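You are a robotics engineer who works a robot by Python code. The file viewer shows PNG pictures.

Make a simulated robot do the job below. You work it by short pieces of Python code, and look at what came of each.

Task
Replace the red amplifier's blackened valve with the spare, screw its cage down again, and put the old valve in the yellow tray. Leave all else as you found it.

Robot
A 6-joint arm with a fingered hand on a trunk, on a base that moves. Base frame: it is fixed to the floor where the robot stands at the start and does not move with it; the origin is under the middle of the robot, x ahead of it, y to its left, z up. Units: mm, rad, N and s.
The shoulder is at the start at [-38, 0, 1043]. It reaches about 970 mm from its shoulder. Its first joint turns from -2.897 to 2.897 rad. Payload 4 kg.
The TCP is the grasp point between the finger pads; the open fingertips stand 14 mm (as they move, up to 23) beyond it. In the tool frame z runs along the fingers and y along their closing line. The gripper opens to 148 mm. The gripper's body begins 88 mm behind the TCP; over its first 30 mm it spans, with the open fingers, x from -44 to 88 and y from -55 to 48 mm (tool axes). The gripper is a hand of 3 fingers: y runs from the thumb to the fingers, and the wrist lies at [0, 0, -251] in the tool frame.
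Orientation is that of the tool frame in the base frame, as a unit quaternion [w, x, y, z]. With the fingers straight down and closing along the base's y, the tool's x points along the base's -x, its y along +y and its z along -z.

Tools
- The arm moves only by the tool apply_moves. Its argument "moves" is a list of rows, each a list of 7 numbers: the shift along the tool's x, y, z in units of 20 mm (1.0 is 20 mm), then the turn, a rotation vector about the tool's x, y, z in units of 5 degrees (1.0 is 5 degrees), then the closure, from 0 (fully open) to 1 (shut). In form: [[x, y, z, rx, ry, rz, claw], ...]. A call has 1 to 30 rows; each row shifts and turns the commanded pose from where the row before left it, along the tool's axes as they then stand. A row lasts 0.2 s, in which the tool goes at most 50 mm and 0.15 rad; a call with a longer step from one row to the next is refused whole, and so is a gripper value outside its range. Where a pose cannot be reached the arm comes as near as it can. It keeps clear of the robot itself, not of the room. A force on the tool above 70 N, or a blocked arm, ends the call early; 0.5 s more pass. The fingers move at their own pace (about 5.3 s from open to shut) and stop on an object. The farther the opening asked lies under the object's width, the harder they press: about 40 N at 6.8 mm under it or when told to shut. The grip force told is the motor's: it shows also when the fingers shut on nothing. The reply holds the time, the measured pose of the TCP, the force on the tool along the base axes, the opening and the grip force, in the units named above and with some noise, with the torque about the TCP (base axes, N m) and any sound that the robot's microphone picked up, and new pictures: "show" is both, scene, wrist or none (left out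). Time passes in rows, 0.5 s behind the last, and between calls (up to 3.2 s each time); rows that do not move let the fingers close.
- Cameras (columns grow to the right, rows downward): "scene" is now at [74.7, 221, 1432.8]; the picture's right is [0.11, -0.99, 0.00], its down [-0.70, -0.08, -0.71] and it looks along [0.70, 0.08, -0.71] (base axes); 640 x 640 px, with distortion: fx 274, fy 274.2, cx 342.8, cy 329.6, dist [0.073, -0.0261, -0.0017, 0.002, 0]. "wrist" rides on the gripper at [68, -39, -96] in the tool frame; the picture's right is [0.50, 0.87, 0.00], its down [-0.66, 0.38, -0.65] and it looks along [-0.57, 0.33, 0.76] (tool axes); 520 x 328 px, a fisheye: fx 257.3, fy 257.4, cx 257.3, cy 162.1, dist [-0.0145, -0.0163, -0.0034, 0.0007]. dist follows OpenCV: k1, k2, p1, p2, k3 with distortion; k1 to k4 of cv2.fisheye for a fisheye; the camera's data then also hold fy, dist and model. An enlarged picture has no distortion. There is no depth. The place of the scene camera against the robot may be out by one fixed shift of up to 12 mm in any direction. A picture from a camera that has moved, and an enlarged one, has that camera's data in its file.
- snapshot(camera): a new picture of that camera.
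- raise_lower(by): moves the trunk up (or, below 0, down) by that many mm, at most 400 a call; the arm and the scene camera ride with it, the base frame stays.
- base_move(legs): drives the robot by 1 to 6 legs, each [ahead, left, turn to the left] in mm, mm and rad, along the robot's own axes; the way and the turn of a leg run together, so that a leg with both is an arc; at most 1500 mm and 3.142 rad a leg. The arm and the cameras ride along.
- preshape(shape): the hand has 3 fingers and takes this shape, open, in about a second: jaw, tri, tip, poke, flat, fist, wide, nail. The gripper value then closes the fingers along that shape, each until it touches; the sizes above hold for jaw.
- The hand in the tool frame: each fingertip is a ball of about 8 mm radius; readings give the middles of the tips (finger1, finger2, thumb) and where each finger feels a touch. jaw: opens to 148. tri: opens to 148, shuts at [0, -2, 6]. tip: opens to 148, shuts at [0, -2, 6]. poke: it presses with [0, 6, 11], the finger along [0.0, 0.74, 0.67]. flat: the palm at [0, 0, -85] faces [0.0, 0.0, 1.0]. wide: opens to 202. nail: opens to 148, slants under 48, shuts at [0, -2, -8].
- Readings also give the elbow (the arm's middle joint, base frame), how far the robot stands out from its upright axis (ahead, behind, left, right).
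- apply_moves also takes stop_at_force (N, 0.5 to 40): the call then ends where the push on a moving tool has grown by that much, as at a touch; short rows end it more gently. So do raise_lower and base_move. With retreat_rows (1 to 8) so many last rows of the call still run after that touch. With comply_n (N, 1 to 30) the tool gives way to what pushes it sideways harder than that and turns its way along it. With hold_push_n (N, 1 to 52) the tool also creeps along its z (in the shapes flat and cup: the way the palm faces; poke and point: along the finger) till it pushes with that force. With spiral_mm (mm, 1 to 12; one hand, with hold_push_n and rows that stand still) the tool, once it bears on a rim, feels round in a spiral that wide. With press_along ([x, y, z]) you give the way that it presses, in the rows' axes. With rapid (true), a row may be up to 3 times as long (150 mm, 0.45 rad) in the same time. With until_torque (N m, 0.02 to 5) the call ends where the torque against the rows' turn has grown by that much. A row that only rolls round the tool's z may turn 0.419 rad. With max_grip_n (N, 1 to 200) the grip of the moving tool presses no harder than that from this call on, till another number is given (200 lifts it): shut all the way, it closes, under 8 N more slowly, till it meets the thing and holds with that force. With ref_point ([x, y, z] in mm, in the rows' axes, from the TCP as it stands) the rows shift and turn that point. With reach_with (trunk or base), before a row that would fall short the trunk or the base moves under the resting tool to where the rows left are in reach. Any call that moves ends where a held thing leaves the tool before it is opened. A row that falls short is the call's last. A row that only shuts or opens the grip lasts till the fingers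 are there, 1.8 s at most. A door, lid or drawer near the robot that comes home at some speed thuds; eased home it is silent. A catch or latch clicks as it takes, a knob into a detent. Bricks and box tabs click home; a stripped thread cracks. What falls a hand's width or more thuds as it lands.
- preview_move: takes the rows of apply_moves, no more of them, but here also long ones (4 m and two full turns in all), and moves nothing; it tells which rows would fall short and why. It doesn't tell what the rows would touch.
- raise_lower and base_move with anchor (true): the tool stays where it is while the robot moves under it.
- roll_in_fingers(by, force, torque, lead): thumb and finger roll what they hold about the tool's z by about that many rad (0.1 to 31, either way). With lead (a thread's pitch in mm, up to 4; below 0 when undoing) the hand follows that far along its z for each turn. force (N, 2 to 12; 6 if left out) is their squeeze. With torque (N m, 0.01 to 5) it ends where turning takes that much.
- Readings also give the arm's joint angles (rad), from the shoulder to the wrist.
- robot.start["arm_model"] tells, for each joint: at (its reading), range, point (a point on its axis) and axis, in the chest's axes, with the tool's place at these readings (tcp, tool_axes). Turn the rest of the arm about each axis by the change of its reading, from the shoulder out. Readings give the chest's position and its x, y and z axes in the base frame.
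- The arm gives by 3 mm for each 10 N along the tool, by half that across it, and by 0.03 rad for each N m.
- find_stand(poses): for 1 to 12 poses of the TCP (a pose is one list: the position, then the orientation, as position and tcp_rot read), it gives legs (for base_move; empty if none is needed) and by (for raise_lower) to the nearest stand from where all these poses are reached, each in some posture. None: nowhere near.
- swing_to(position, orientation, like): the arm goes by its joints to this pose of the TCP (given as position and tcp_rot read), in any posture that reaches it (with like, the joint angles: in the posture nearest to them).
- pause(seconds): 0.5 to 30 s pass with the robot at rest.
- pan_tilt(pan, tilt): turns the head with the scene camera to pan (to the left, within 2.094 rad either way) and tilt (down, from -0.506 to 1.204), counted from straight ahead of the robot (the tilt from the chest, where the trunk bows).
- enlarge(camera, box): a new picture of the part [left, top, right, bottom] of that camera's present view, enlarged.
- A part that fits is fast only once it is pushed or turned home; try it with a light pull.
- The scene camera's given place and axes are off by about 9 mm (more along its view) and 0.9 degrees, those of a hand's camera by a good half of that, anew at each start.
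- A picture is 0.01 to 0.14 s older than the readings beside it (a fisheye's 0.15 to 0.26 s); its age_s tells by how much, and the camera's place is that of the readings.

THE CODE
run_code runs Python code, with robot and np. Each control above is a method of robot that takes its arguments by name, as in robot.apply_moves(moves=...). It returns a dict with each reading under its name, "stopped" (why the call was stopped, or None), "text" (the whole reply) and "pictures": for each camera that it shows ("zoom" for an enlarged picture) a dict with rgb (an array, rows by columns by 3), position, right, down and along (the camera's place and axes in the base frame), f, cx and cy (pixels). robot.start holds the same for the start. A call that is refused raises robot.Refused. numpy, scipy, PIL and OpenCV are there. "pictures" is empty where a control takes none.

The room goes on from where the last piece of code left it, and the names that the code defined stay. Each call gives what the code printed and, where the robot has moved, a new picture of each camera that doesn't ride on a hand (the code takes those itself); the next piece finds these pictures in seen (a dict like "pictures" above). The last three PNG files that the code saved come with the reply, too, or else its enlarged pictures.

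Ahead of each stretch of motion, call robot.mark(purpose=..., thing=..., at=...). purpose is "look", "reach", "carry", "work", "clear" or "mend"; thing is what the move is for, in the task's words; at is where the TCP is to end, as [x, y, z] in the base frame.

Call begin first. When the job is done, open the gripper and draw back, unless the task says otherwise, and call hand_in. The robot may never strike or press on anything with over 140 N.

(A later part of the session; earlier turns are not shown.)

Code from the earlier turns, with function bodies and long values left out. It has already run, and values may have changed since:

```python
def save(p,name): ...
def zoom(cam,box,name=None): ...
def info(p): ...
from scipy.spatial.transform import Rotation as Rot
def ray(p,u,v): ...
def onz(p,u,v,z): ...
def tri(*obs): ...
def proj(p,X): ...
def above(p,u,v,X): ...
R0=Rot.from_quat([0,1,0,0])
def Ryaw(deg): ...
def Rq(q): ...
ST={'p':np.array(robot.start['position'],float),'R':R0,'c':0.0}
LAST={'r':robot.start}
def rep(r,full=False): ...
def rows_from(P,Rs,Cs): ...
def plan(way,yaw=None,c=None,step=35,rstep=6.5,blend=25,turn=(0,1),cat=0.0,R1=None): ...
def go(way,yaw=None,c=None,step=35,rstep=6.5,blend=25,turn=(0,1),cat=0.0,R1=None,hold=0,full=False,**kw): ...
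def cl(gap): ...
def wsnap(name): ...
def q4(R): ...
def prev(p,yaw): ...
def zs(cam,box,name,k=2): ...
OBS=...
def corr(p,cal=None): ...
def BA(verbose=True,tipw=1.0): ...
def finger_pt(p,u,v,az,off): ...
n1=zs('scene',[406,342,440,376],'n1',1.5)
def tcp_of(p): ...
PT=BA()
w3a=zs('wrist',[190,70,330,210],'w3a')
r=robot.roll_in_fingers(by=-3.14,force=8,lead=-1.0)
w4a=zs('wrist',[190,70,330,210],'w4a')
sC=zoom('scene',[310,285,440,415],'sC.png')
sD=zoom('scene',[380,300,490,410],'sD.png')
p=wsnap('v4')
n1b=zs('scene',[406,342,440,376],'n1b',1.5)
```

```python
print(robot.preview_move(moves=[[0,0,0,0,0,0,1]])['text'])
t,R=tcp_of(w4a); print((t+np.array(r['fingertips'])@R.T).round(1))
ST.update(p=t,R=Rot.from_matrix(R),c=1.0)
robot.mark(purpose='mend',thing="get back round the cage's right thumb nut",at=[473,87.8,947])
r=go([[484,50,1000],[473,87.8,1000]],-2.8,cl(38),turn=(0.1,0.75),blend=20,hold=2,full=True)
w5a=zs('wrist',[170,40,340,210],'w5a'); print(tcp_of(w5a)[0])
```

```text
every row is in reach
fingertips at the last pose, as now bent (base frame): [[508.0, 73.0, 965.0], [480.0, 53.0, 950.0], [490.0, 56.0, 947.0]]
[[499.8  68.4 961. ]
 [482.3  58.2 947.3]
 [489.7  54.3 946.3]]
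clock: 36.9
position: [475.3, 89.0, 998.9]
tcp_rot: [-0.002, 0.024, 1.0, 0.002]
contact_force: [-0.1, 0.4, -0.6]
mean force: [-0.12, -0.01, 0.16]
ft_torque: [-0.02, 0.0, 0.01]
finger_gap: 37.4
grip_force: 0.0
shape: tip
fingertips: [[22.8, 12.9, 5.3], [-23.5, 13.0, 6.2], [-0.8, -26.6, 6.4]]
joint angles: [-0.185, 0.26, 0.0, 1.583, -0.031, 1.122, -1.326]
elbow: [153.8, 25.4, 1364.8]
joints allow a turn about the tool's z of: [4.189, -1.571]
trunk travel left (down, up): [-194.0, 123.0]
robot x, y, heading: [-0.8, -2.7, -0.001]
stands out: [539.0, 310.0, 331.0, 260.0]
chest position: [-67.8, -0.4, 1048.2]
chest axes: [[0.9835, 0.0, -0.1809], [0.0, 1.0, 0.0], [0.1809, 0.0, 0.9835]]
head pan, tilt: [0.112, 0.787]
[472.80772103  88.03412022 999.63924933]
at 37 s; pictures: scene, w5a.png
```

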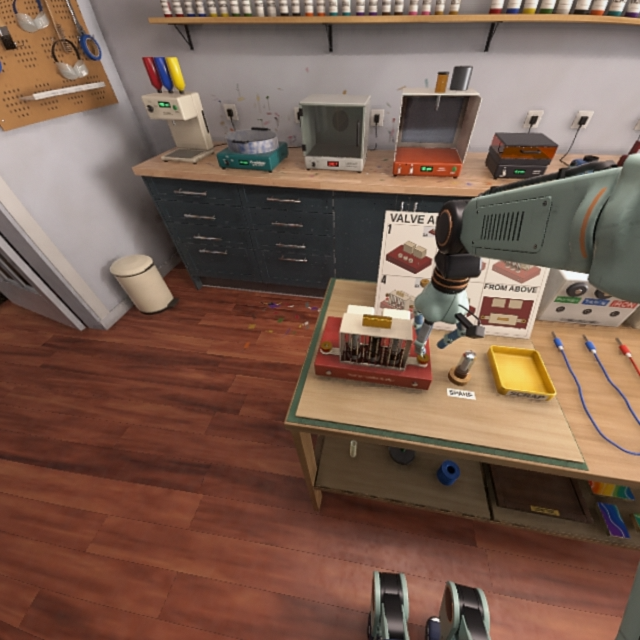

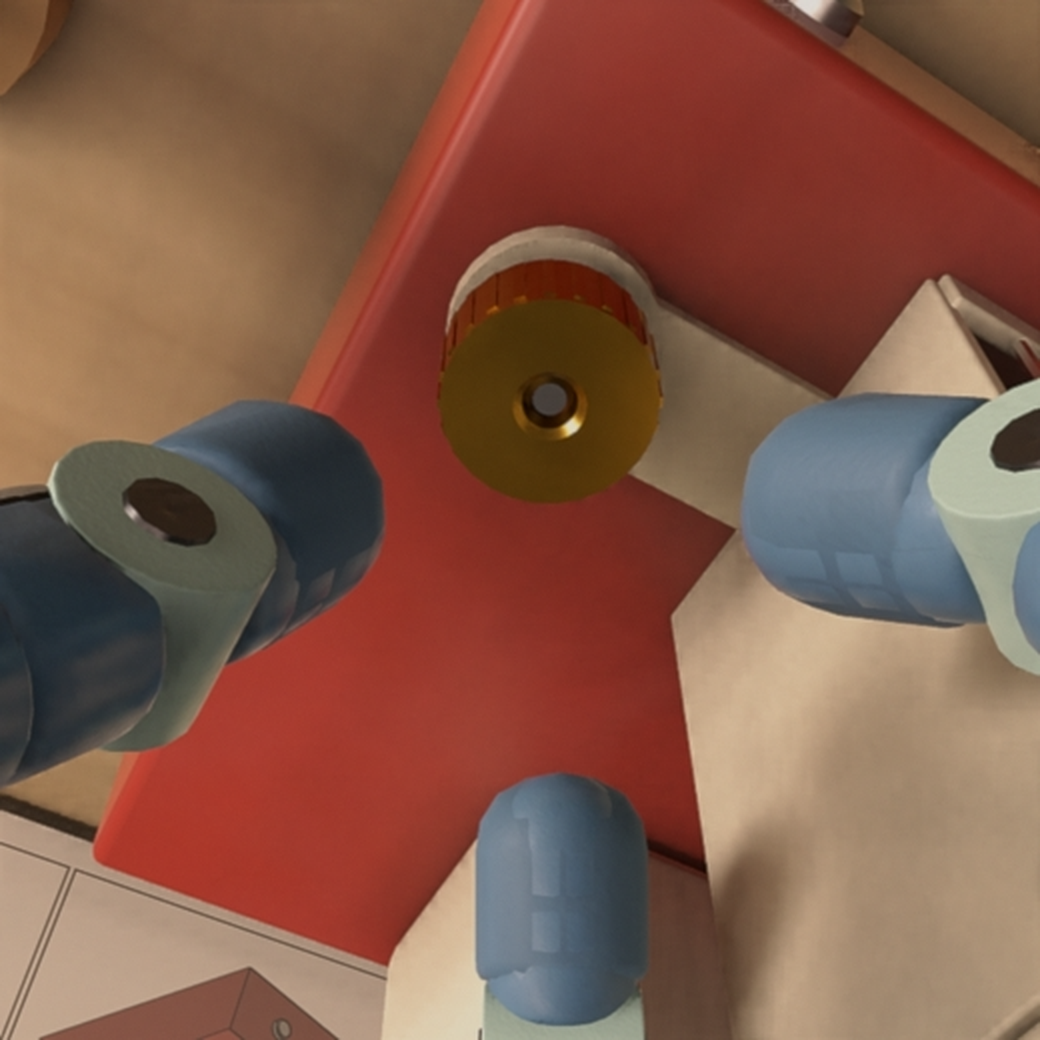

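```python
print(onz(corr(w5a),549,404,946.2))
r=go([[472.2,87.2,947]],-11.8,cl(36),step=18,turn=(0.3,1),stop_at_force=10)
def grip(gap,n=2,**kw):
    c=cl(gap); r=robot.apply_moves(moves=[[0,0,0,0,0,0,c]]*n,**kw); ST['c']=c; return r
robot.mark(purpose='work',thing="unscrew the cage's right thumb nut",at=[472.2,87.2,955])
r=grip(21,3,max_grip_n=25); rep(r,True)
w6a=zs('wrist',[190,70,330,210],'w6a'); print(tcp_of(w6a)[0]); p=wsnap('v6')
```

```text
[471.87246193  87.34815107 946.2       ]
t 39.4 pos [473.7, 88.2, 945.4] ypr [-11.82   0.48   0.18] F [0.2, -0.9, 1.0] T [-0.01, 0.02, 0.0] gap 35.9 grip 0.1 stopped: None
clock: 40.8
position: [474.1, 88.2, 944.9]
tcp_rot: [-0.003, 0.103, 0.995, 0.002]
contact_force: [-0.4, 0.0, -0.1]
mean force: [0.54, 0.15, -0.23]
ft_torque: [-0.03, -0.02, -0.03]
finger_gap: 25.6
grip_force: 17.9
shape: tip
fingertips: [[14.6, 7.4, 3.7], [-16.1, 9.3, 5.3], [-0.2, -18.1, 4.5]]
touch: [[9.7, 4.7, 3.9], [-12.5, 7.1, 4.7], [0.2, -12.7, 4.7]]
joint angles: [-0.18, 0.316, 0.0, 1.662, -0.033, 0.991, -1.169]
elbow: [170.4, 24.1, 1354.1]
joints allow a turn about the tool's z of: [4.189, -1.745]
trunk travel left (down, up): [-194.0, 123.0]
robot x, y, heading: [-0.8, -2.7, -0.001]
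stands out: [535.0, 310.0, 331.0, 260.0]
chest position: [-67.6, -0.4, 1048.2]
chest axes: [[0.9835, 0.0, -0.181], [0.0, 1.0, 0.0], [0.181, 0.0, 0.9835]]
head pan, tilt: [0.112, 0.787]
[472.53180451  89.13873875 945.20213221]
at 41 s; pictures: scene, w6a.png, v6.png
```

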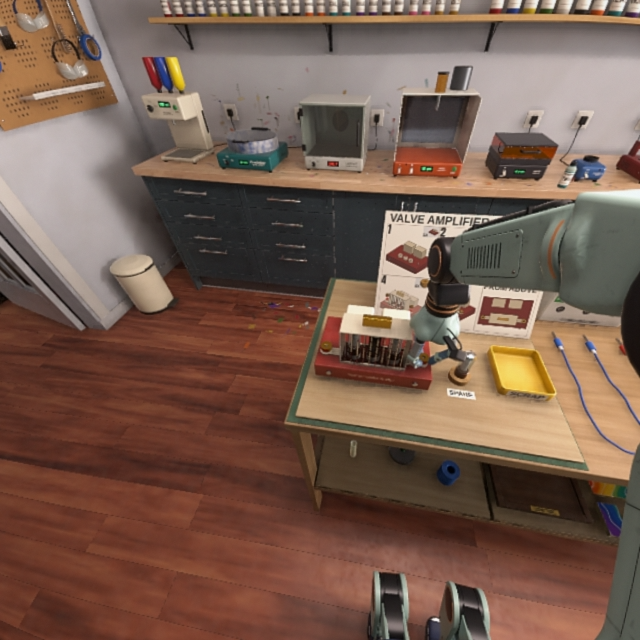

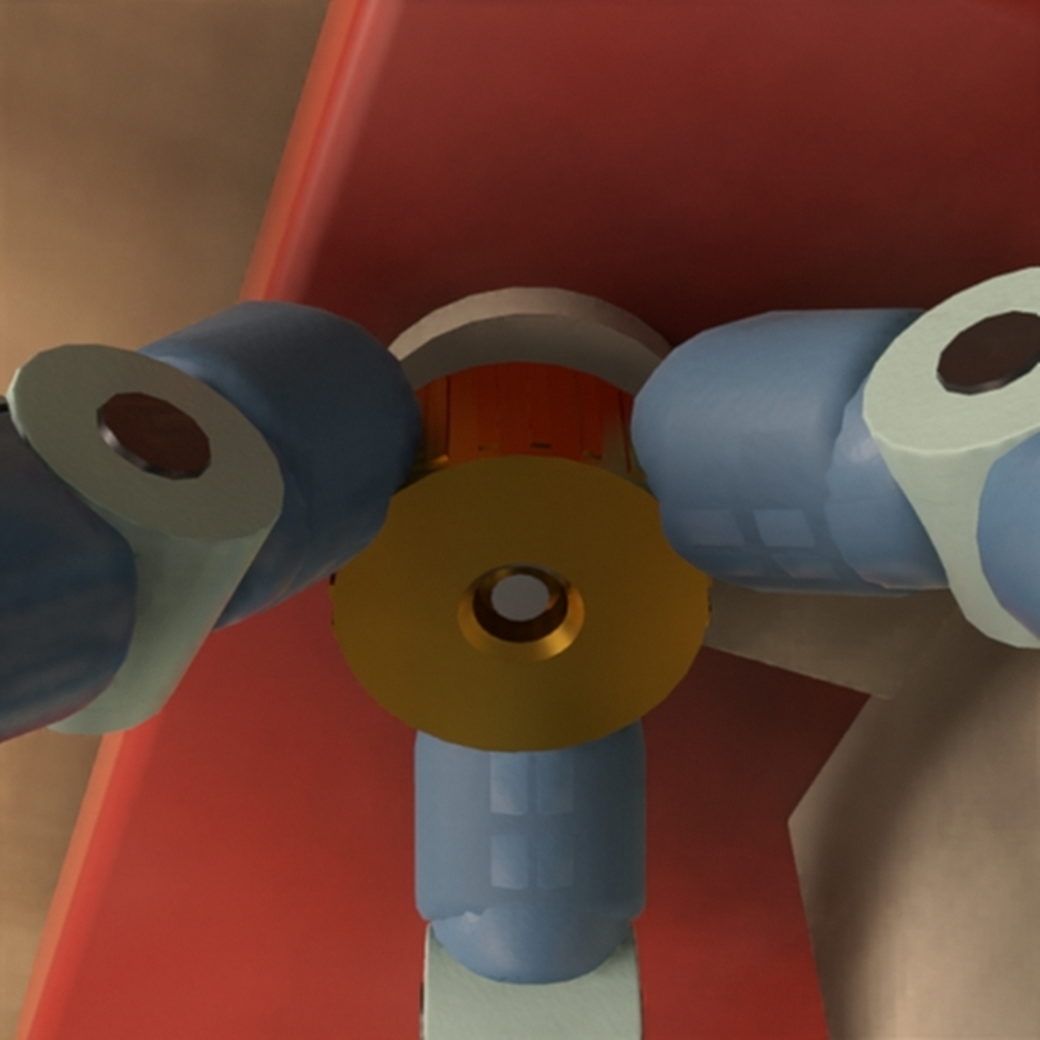

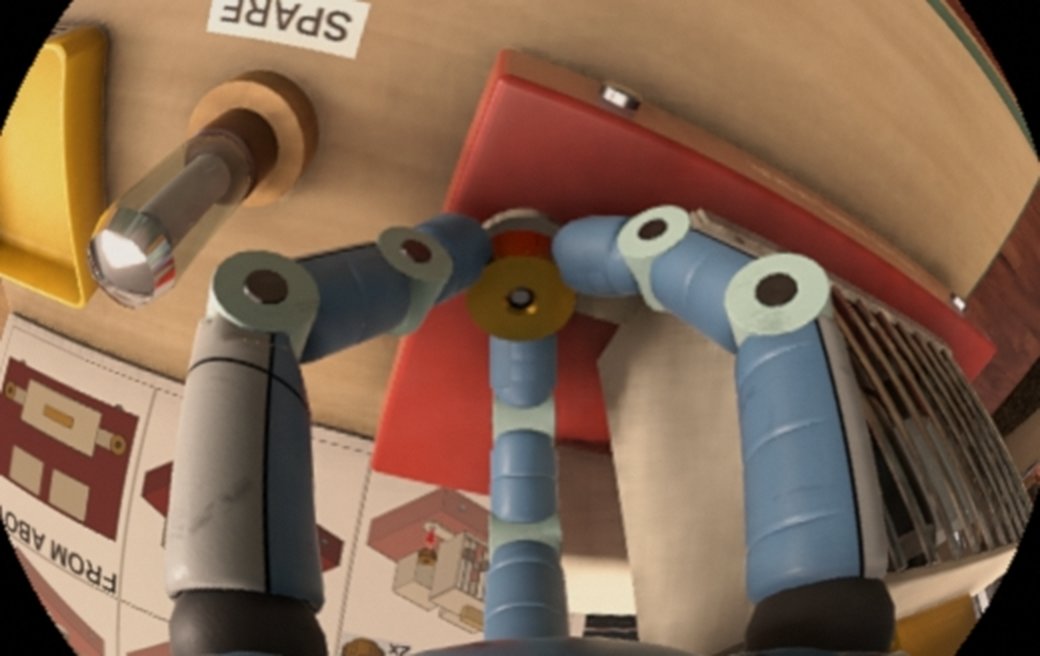

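```python
def raw(rows,**kw):
    r=robot.apply_moves(moves=[[float(x) for x in w] for w in rows],**kw)
    for w in rows:
        ST['p']=ST['p']+ST['R'].apply(np.array(w[:3])*20); ST['R']=ST['R']*Rot.from_rotvec(np.array(w[3:6])*5.,degrees=True); ST['c']=w[6]
    LAST['r']=r
    return r
c=cl(21)
r=raw([[0,0,0,0,0,-1.2,c]]*3); rep(r,True)
w7a=zs('wrist',[190,70,330,210],'w7a'); print(tcp_of(w7a)[0])
s7=zs('scene',[390,305,460,375],'s7',1.5)
```

```text
clock: 42.5
position: [474.2, 88.2, 945.3]
tcp_rot: [-0.005, -0.052, 0.999, 0.001]
contact_force: [0.3, -2.6, -2.6]
ft_torque: [-0.03, 0.0, -0.07]
finger_gap: 25.6
grip_force: 24.4
shape: tip
fingertips: [[14.6, 7.4, 3.7], [-16.1, 9.3, 5.3], [-0.2, -18.1, 4.5]]
touch: [[10.5, 4.8, 4.1], [-11.2, 6.9, 5.4], [0.4, -12.9, 4.9]]
joint angles: [-0.182, 0.316, 0.0, 1.658, -0.037, 0.997, -1.475]
elbow: [171.3, 29.6, 1355.5]
joints allow a turn about the tool's z of: [4.363, -1.396]
trunk travel left (down, up): [-194.0, 123.0]
robot x, y, heading: [-0.8, -2.7, -0.001]
stands out: [529.0, 310.0, 331.0, 260.0]
chest position: [-67.5, -0.6, 1048.2]
chest axes: [[0.9835, -0.0001, -0.1812], [0.0001, 1.0, 0.0002], [0.1812, -0.0002, 0.9835]]
head pan, tilt: [0.112, 0.787]
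[472.59010303  88.71003139 945.55200981]
at 43 s; pictures: scene, w7a.png, s7.png
```

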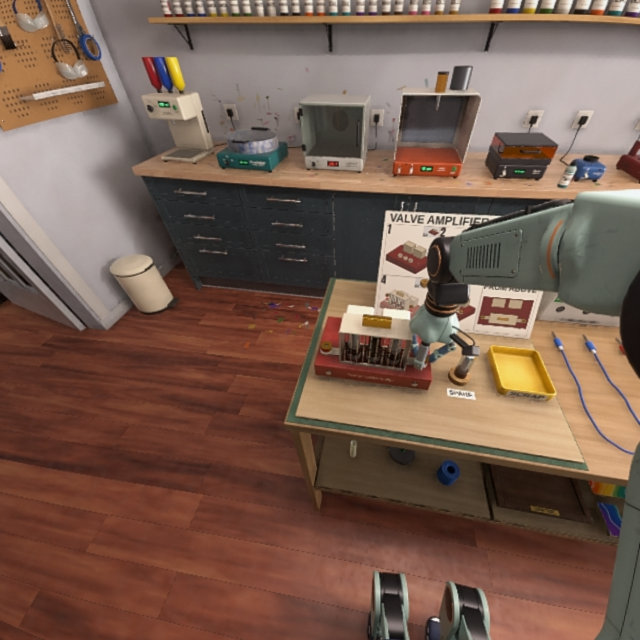

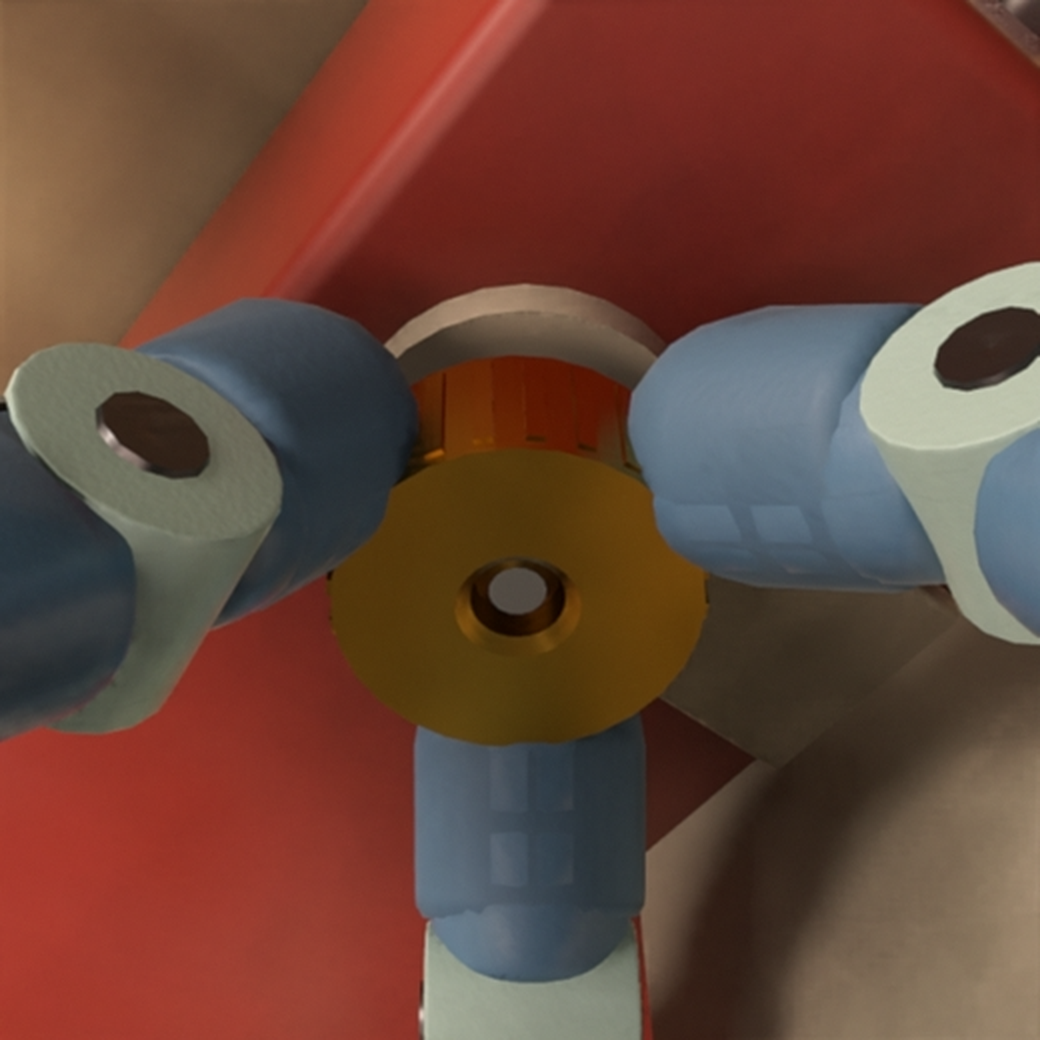

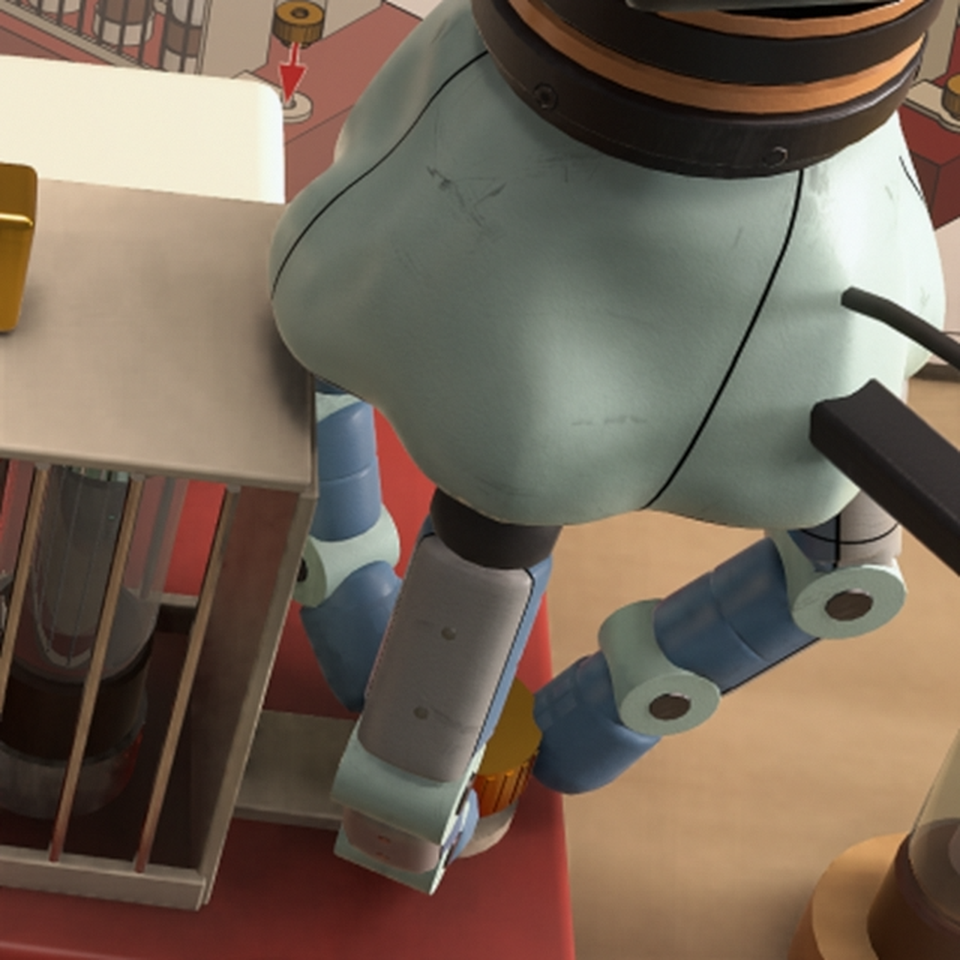

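```python
def stroke_rows(deg,dz=0.0,go_=31,gc=21):
    co,cc=cl(go_),cl(gc)
    return [[0,0,0,0,0,0,co],[0,0,0,0,0,deg/5,co],[0,0,0,0,0,0,cc],[0,0,0,0,0,0,cc],[0,0,-dz/20,0,0,-deg/5,cc],[0,0,0,0,0,0,cc]]
r=raw(stroke_rows(19,0.08)*5); rep(r,True)
w8a=zs('wrist',[190,70,330,210],'w8a'); print(tcp_of(w8a)[0])
```

```text
clock: 52.5
position: [473.0, 88.2, 947.5]
tcp_rot: [-0.003, -0.055, 0.998, 0.003]
contact_force: [-2.7, -1.0, 0.6]
ft_torque: [-0.07, 0.0, -0.03]
finger_gap: 27.6
grip_force: 24.8
shape: tip
fingertips: [[14.6, 7.4, 3.7], [-15.1, 10.0, 4.3], [0.3, -18.2, 4.1]]
touch: [[9.0, 6.5, 3.7], [-11.1, 6.7, 3.4], [0.6, -13.2, 3.9]]
joint angles: [-0.18, 0.314, 0.0, 1.658, -0.03, 0.995, -1.489]
elbow: [171.3, 26.8, 1353.9]
joints allow a turn about the tool's z of: [4.363, -1.396]
trunk travel left (down, up): [-194.0, 123.0]
robot x, y, heading: [-0.8, -2.7, -0.001]
stands out: [529.0, 310.0, 331.0, 260.0]
chest position: [-68.1, -0.5, 1048.2]
chest axes: [[0.9835, 0.0, -0.1806], [0.0, 1.0, 0.0001], [0.1806, -0.0001, 0.9835]]
head pan, tilt: [0.112, 0.787]
[472.62276297  88.16589341 947.1563779 ]
at 53 s; pictures: scene, w8a.png
```

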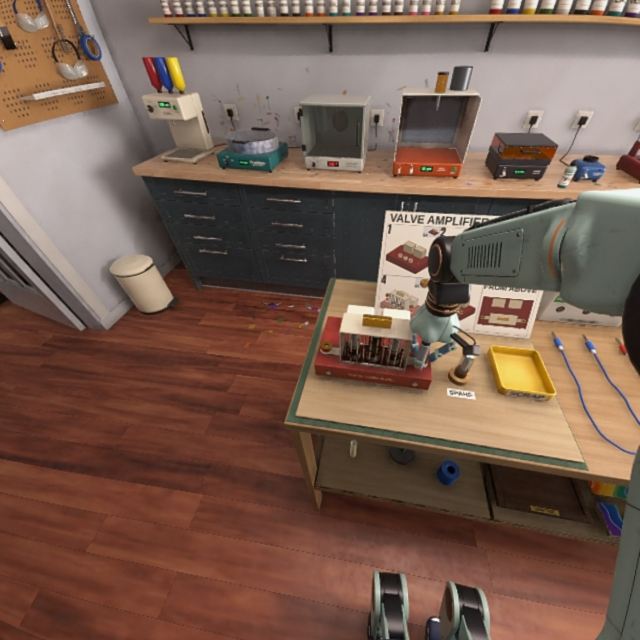

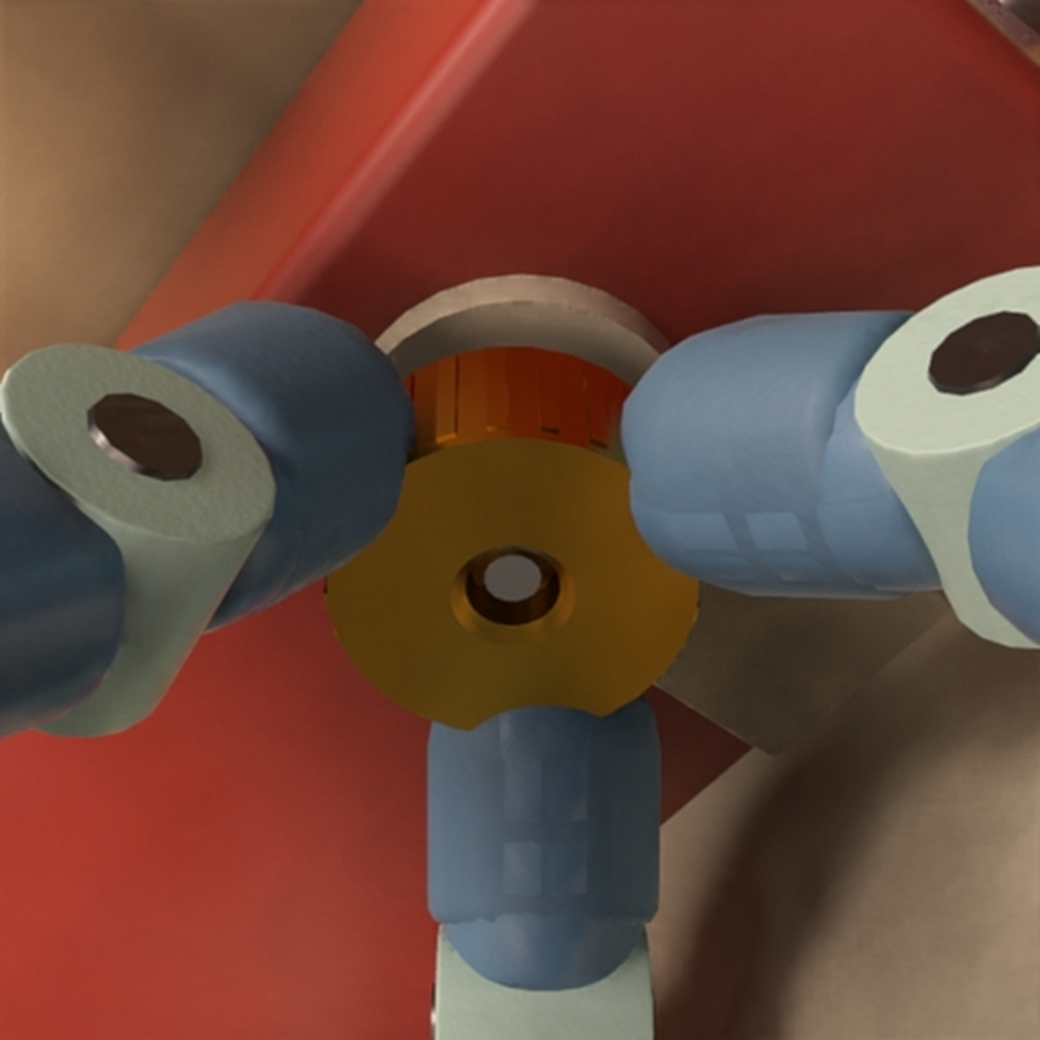

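```python
q=zs('scene',[380,225,435,280],'sh1',1.5)
q=zs('scene',[378,280,418,320],'sh4',1.5)
p=wsnap('v8')
```

```text
at 53 s; pictures: sh1.png, sh4.png, v8.png
```

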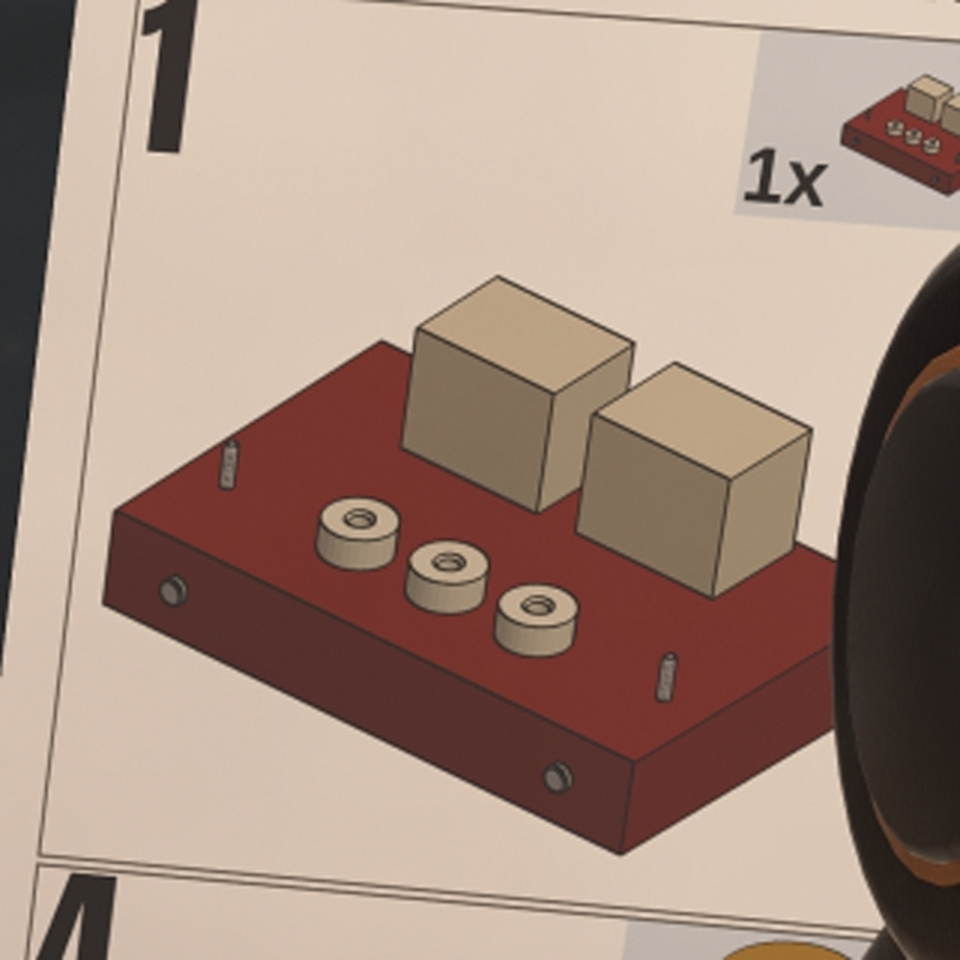

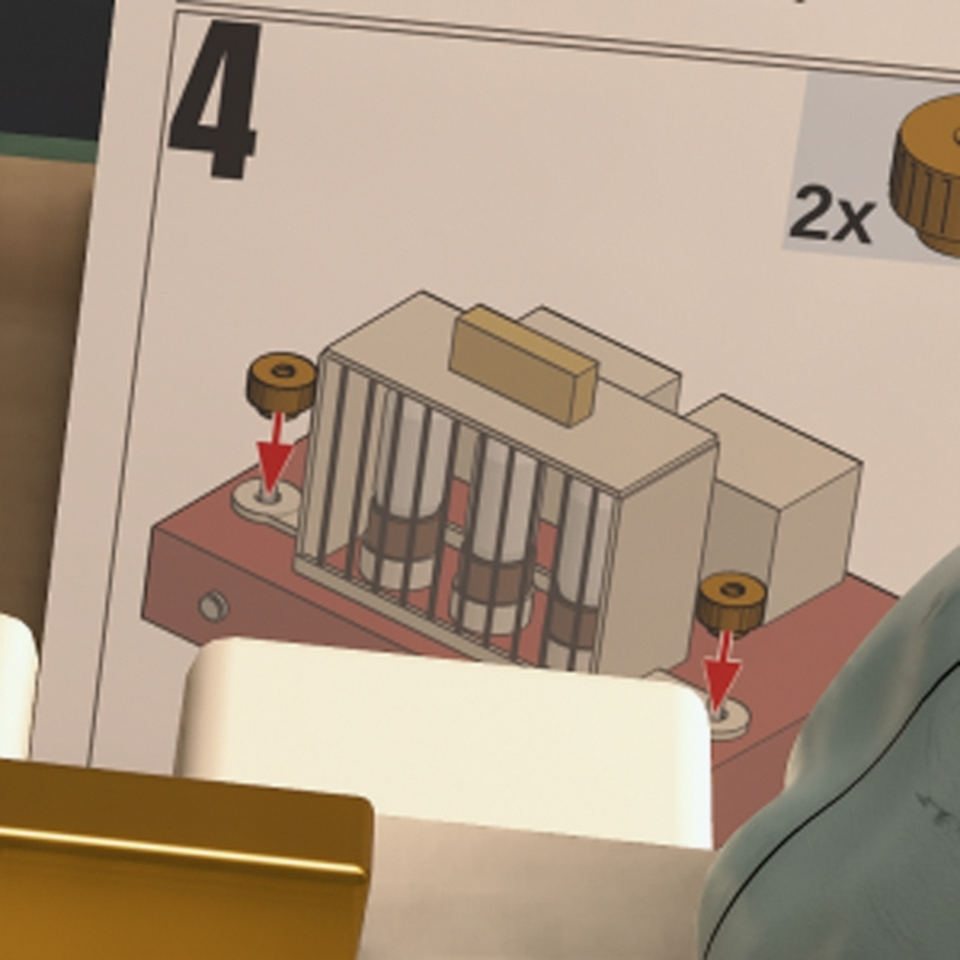

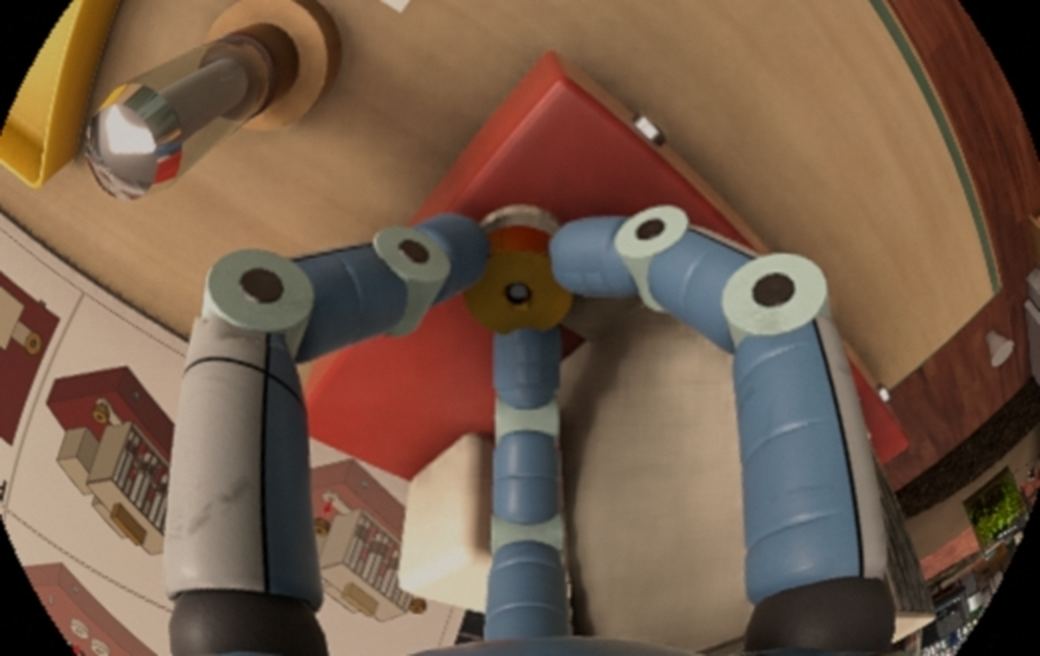

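```python
print(ST['p'],(ST['R']*R0.inv()).as_euler('ZYX',degrees=True))
A=onz(corr(w3a),520,430,946.2); print('knurl bottom',above(corr(w3a),520,338,A))
NR=np.array([471.9,87.1,946.0])   # commanded TCP that centres the hand on the right nut
def e_(a): return np.array([np.cos(np.radians(a)),np.sin(np.radians(a)),0])
def hoff(az,phi,rho=22.5,d=18.3): return d*e_(az+phi)-rho*e_(az)
r=grip(29.5,1); rep(r); print(r['fingertips'],r.get('touch'))
r=go([NR+hoff(-92.8,-20)],-2.8,None,step=5,hold=3,full=True)
w9=zs('wrist',[190,70,330,210],'w9'); print(tcp_of(w9)[0],ST['p'])
```

```text
[472.2  87.2 947.4] [6.2 0.  0. ]
knurl bottom [460.55598099  80.86017648 934.21695286]
t 53.2 pos [473.4, 88.2, 947.5] ypr [6.19 0.22 0.24] F [-0.2, 0.2, 1.0] T [-0.01, -0.02, 0.03] gap 30.3 grip 0.0 stopped: None
[[16.1, 8.8, 3.9], [-17.4, 11.4, 4.8], [0.2, -21.4, 4.9]] [[9.7, 6.0, 4.4], [-10.9, 7.1, 3.9], [0.8, -13.4, 5.3]]
clock: 55.1
position: [469.4, 93.0, 944.7]
tcp_rot: [-0.004, 0.026, 1.0, 0.0]
contact_force: [3.8, -6.1, 0.7]
mean force: [4.18, -5.59, 1.1]
ft_torque: [-0.03, 0.01, 0.01]
finger_gap: 29.9
grip_force: 0.0
shape: tip
fingertips: [[14.5, 8.6, 2.8], [-16.2, 10.6, 4.9], [0.0, -21.6, 5.0]]
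touch: [-, [-12.7, 5.8, 5.2], [-1.7, -15.8, 4.9]]
joint angles: [-0.194, 0.307, 0.0, 1.676, -0.04, 0.988, -1.306]
elbow: [167.0, 31.9, 1357.6]
joints allow a turn about the tool's z of: [4.189, -1.571]
trunk travel left (down, up): [-194.0, 123.0]
robot x, y, heading: [-0.8, -2.7, -0.001]
stands out: [529.0, 310.0, 330.0, 260.0]
chest position: [-66.5, -0.4, 1049.6]
chest axes: [[0.9834, 0.0, -0.1813], [0.0001, 1.0, 0.0007], [0.1813, -0.0007, 0.9834]]
head pan, tilt: [0.112, 0.787]
[468.03445474  92.89510737 945.39569611] [465.90758459  92.70304242 946.        ]
at 55 s; pictures: scene, w9.png
```

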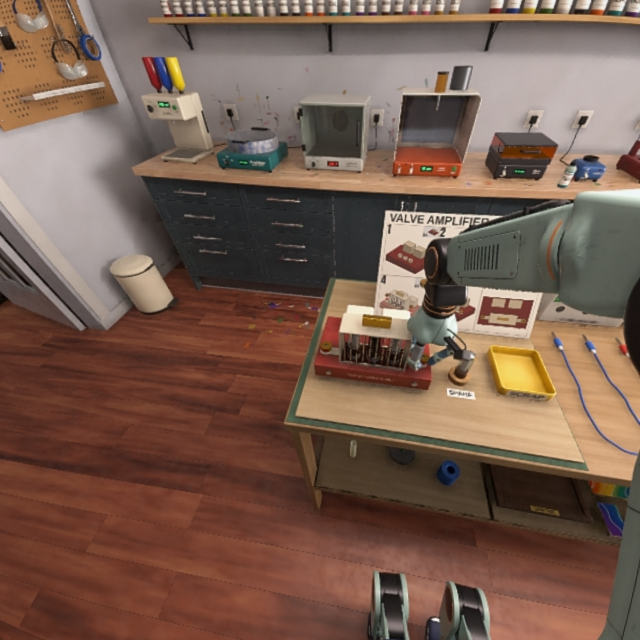

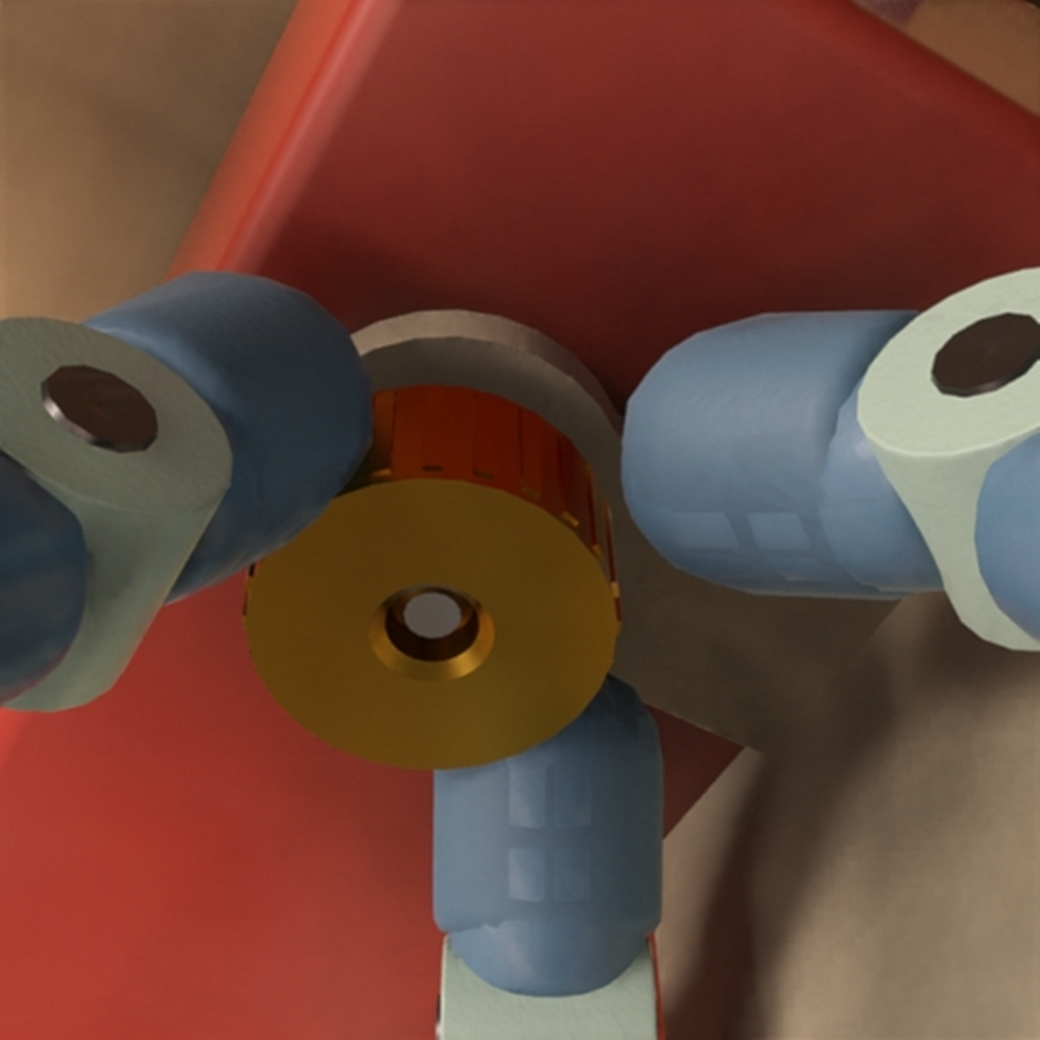

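```python
r=grip(33.5,2); rep(r); print(r['fingertips'],r.get('touch'),r.get('mean force'),np.linalg.norm(np.array(r['fingertips'])[:,:2],axis=1))
```

```text
t 56.4 pos [469.0, 90.4, 944.7] ypr [-2.98  0.57 -0.01] F [1.4, -5.7, -1.4] T [-0.04, 0.01, 0.0] gap 33.5 grip 0.2 stopped: None
[[16.3, 9.0, 2.5], [-17.0, 11.6, 4.2], [-0.5, -21.6, 3.2]] [None, [-12.9, 7.5, 4.5], [-1.7, -15.9, 3.9]] [1.64, -5.73, -1.26] [18.61961331 20.58057336 21.60578626]
at 56 s; pictures: scene
```

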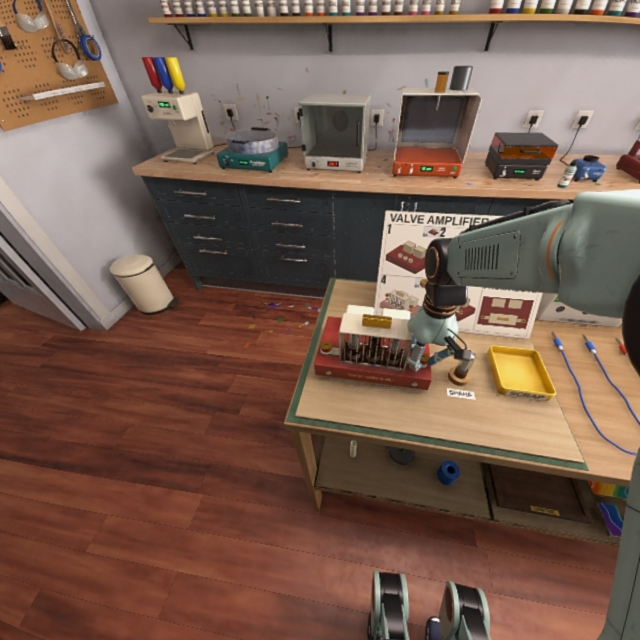

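```python
def tips(r): print(r['fingertips'],r.get('touch'),r.get('mean force'),np.linalg.norm(np.array(r['fingertips'])[:,:2],axis=1).round(1))
r=go([NR+hoff(-92.8,0,22,18.5)],-2.8,None,step=5,hold=4); tips(r)
w9=zs('wrist',[190,70,330,210],'w9'); print(tcp_of(w9)[0],ST['p'])
```

```text
t 58.2 pos [472.5, 90.1, 945.4] ypr [-3.09  0.68 -0.13] F [-4.8, -2.9, -1.6] T [0.01, 0.01, -0.05] gap 32.9 grip 0.1 stopped: None
[[16.3, 9.0, 2.5], [-16.0, 9.8, 3.9], [-0.5, -21.6, 3.2]] [None, [-11.9, 6.2, 3.9], [-1.2, -16.0, 3.5]] [-4.22, -3.85, -1.15] [18.6 18.8 21.6]
[471.01841629  90.73654899 945.54937882] [472.07097419  90.59582148 946.        ]
at 58 s; pictures: scene, w9.png
```

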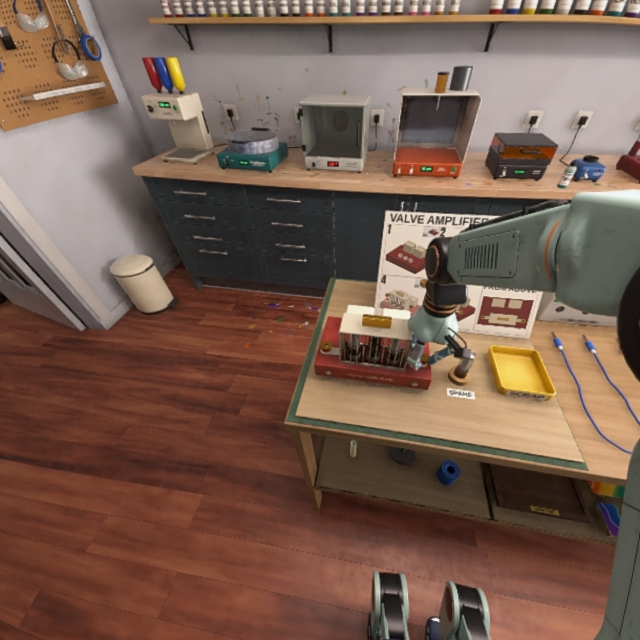

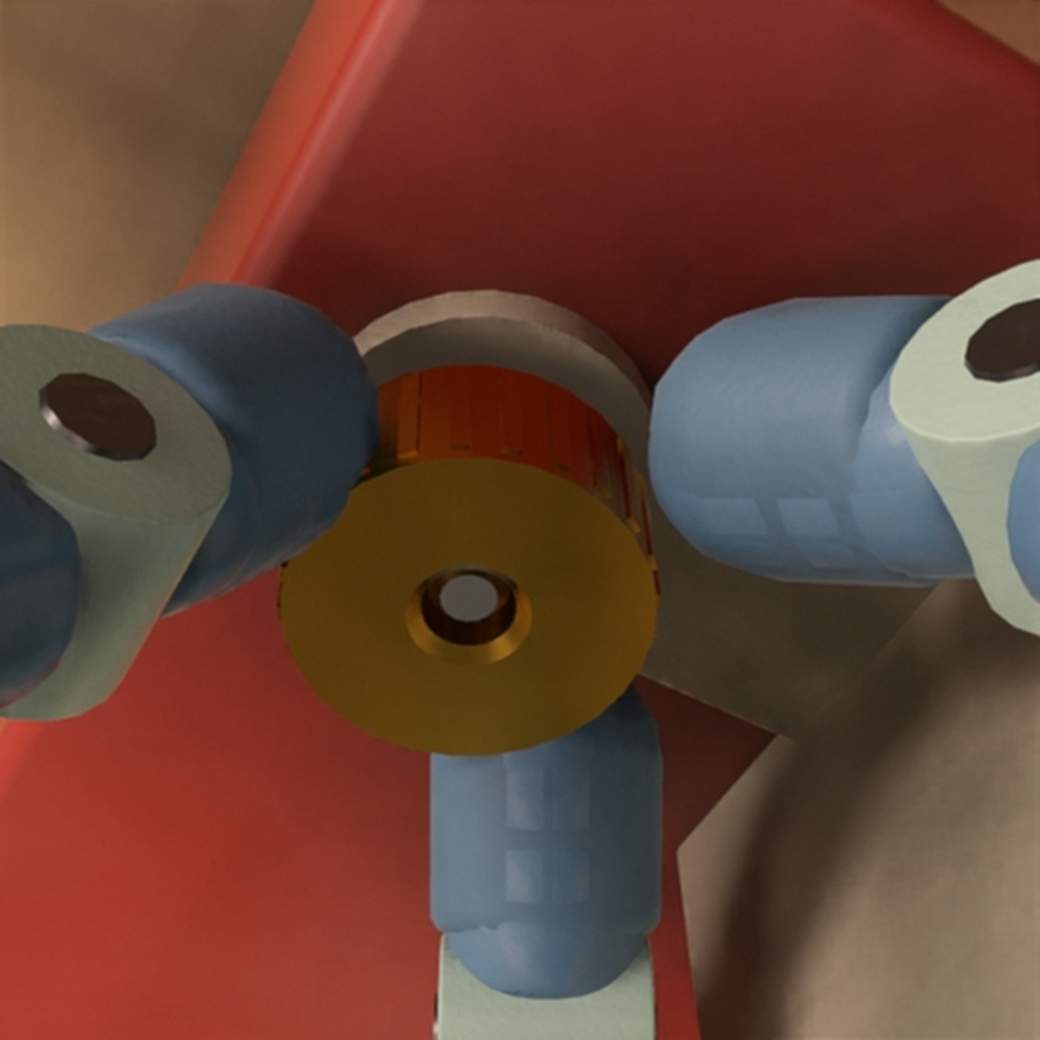

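```python
r=go([NR],-2.8,cl(38),step=5,hold=4); tips(r)
w9=zs('wrist',[190,70,330,210],'w9'); print(tcp_of(w9)[0],ST['p'])
```

```text
t 59.9 pos [474.8, 87.7, 946.2] ypr [-2.86  0.58  0.21] F [0.5, 0.3, 0.1] T [0.04, -0.01, 0.01] gap 37.6 grip 0.1 stopped: None
[[17.8, 10.0, 3.7], [-19.2, 12.8, 3.9], [0.1, -22.2, 3.7]] None [-0.93, -1.2, -0.32] [20.4 23.1 22.2]
[471.85788513  88.28178531 946.07575724] [471.9  87.1 946. ]
at 60 s; pictures: scene, w9.png
```

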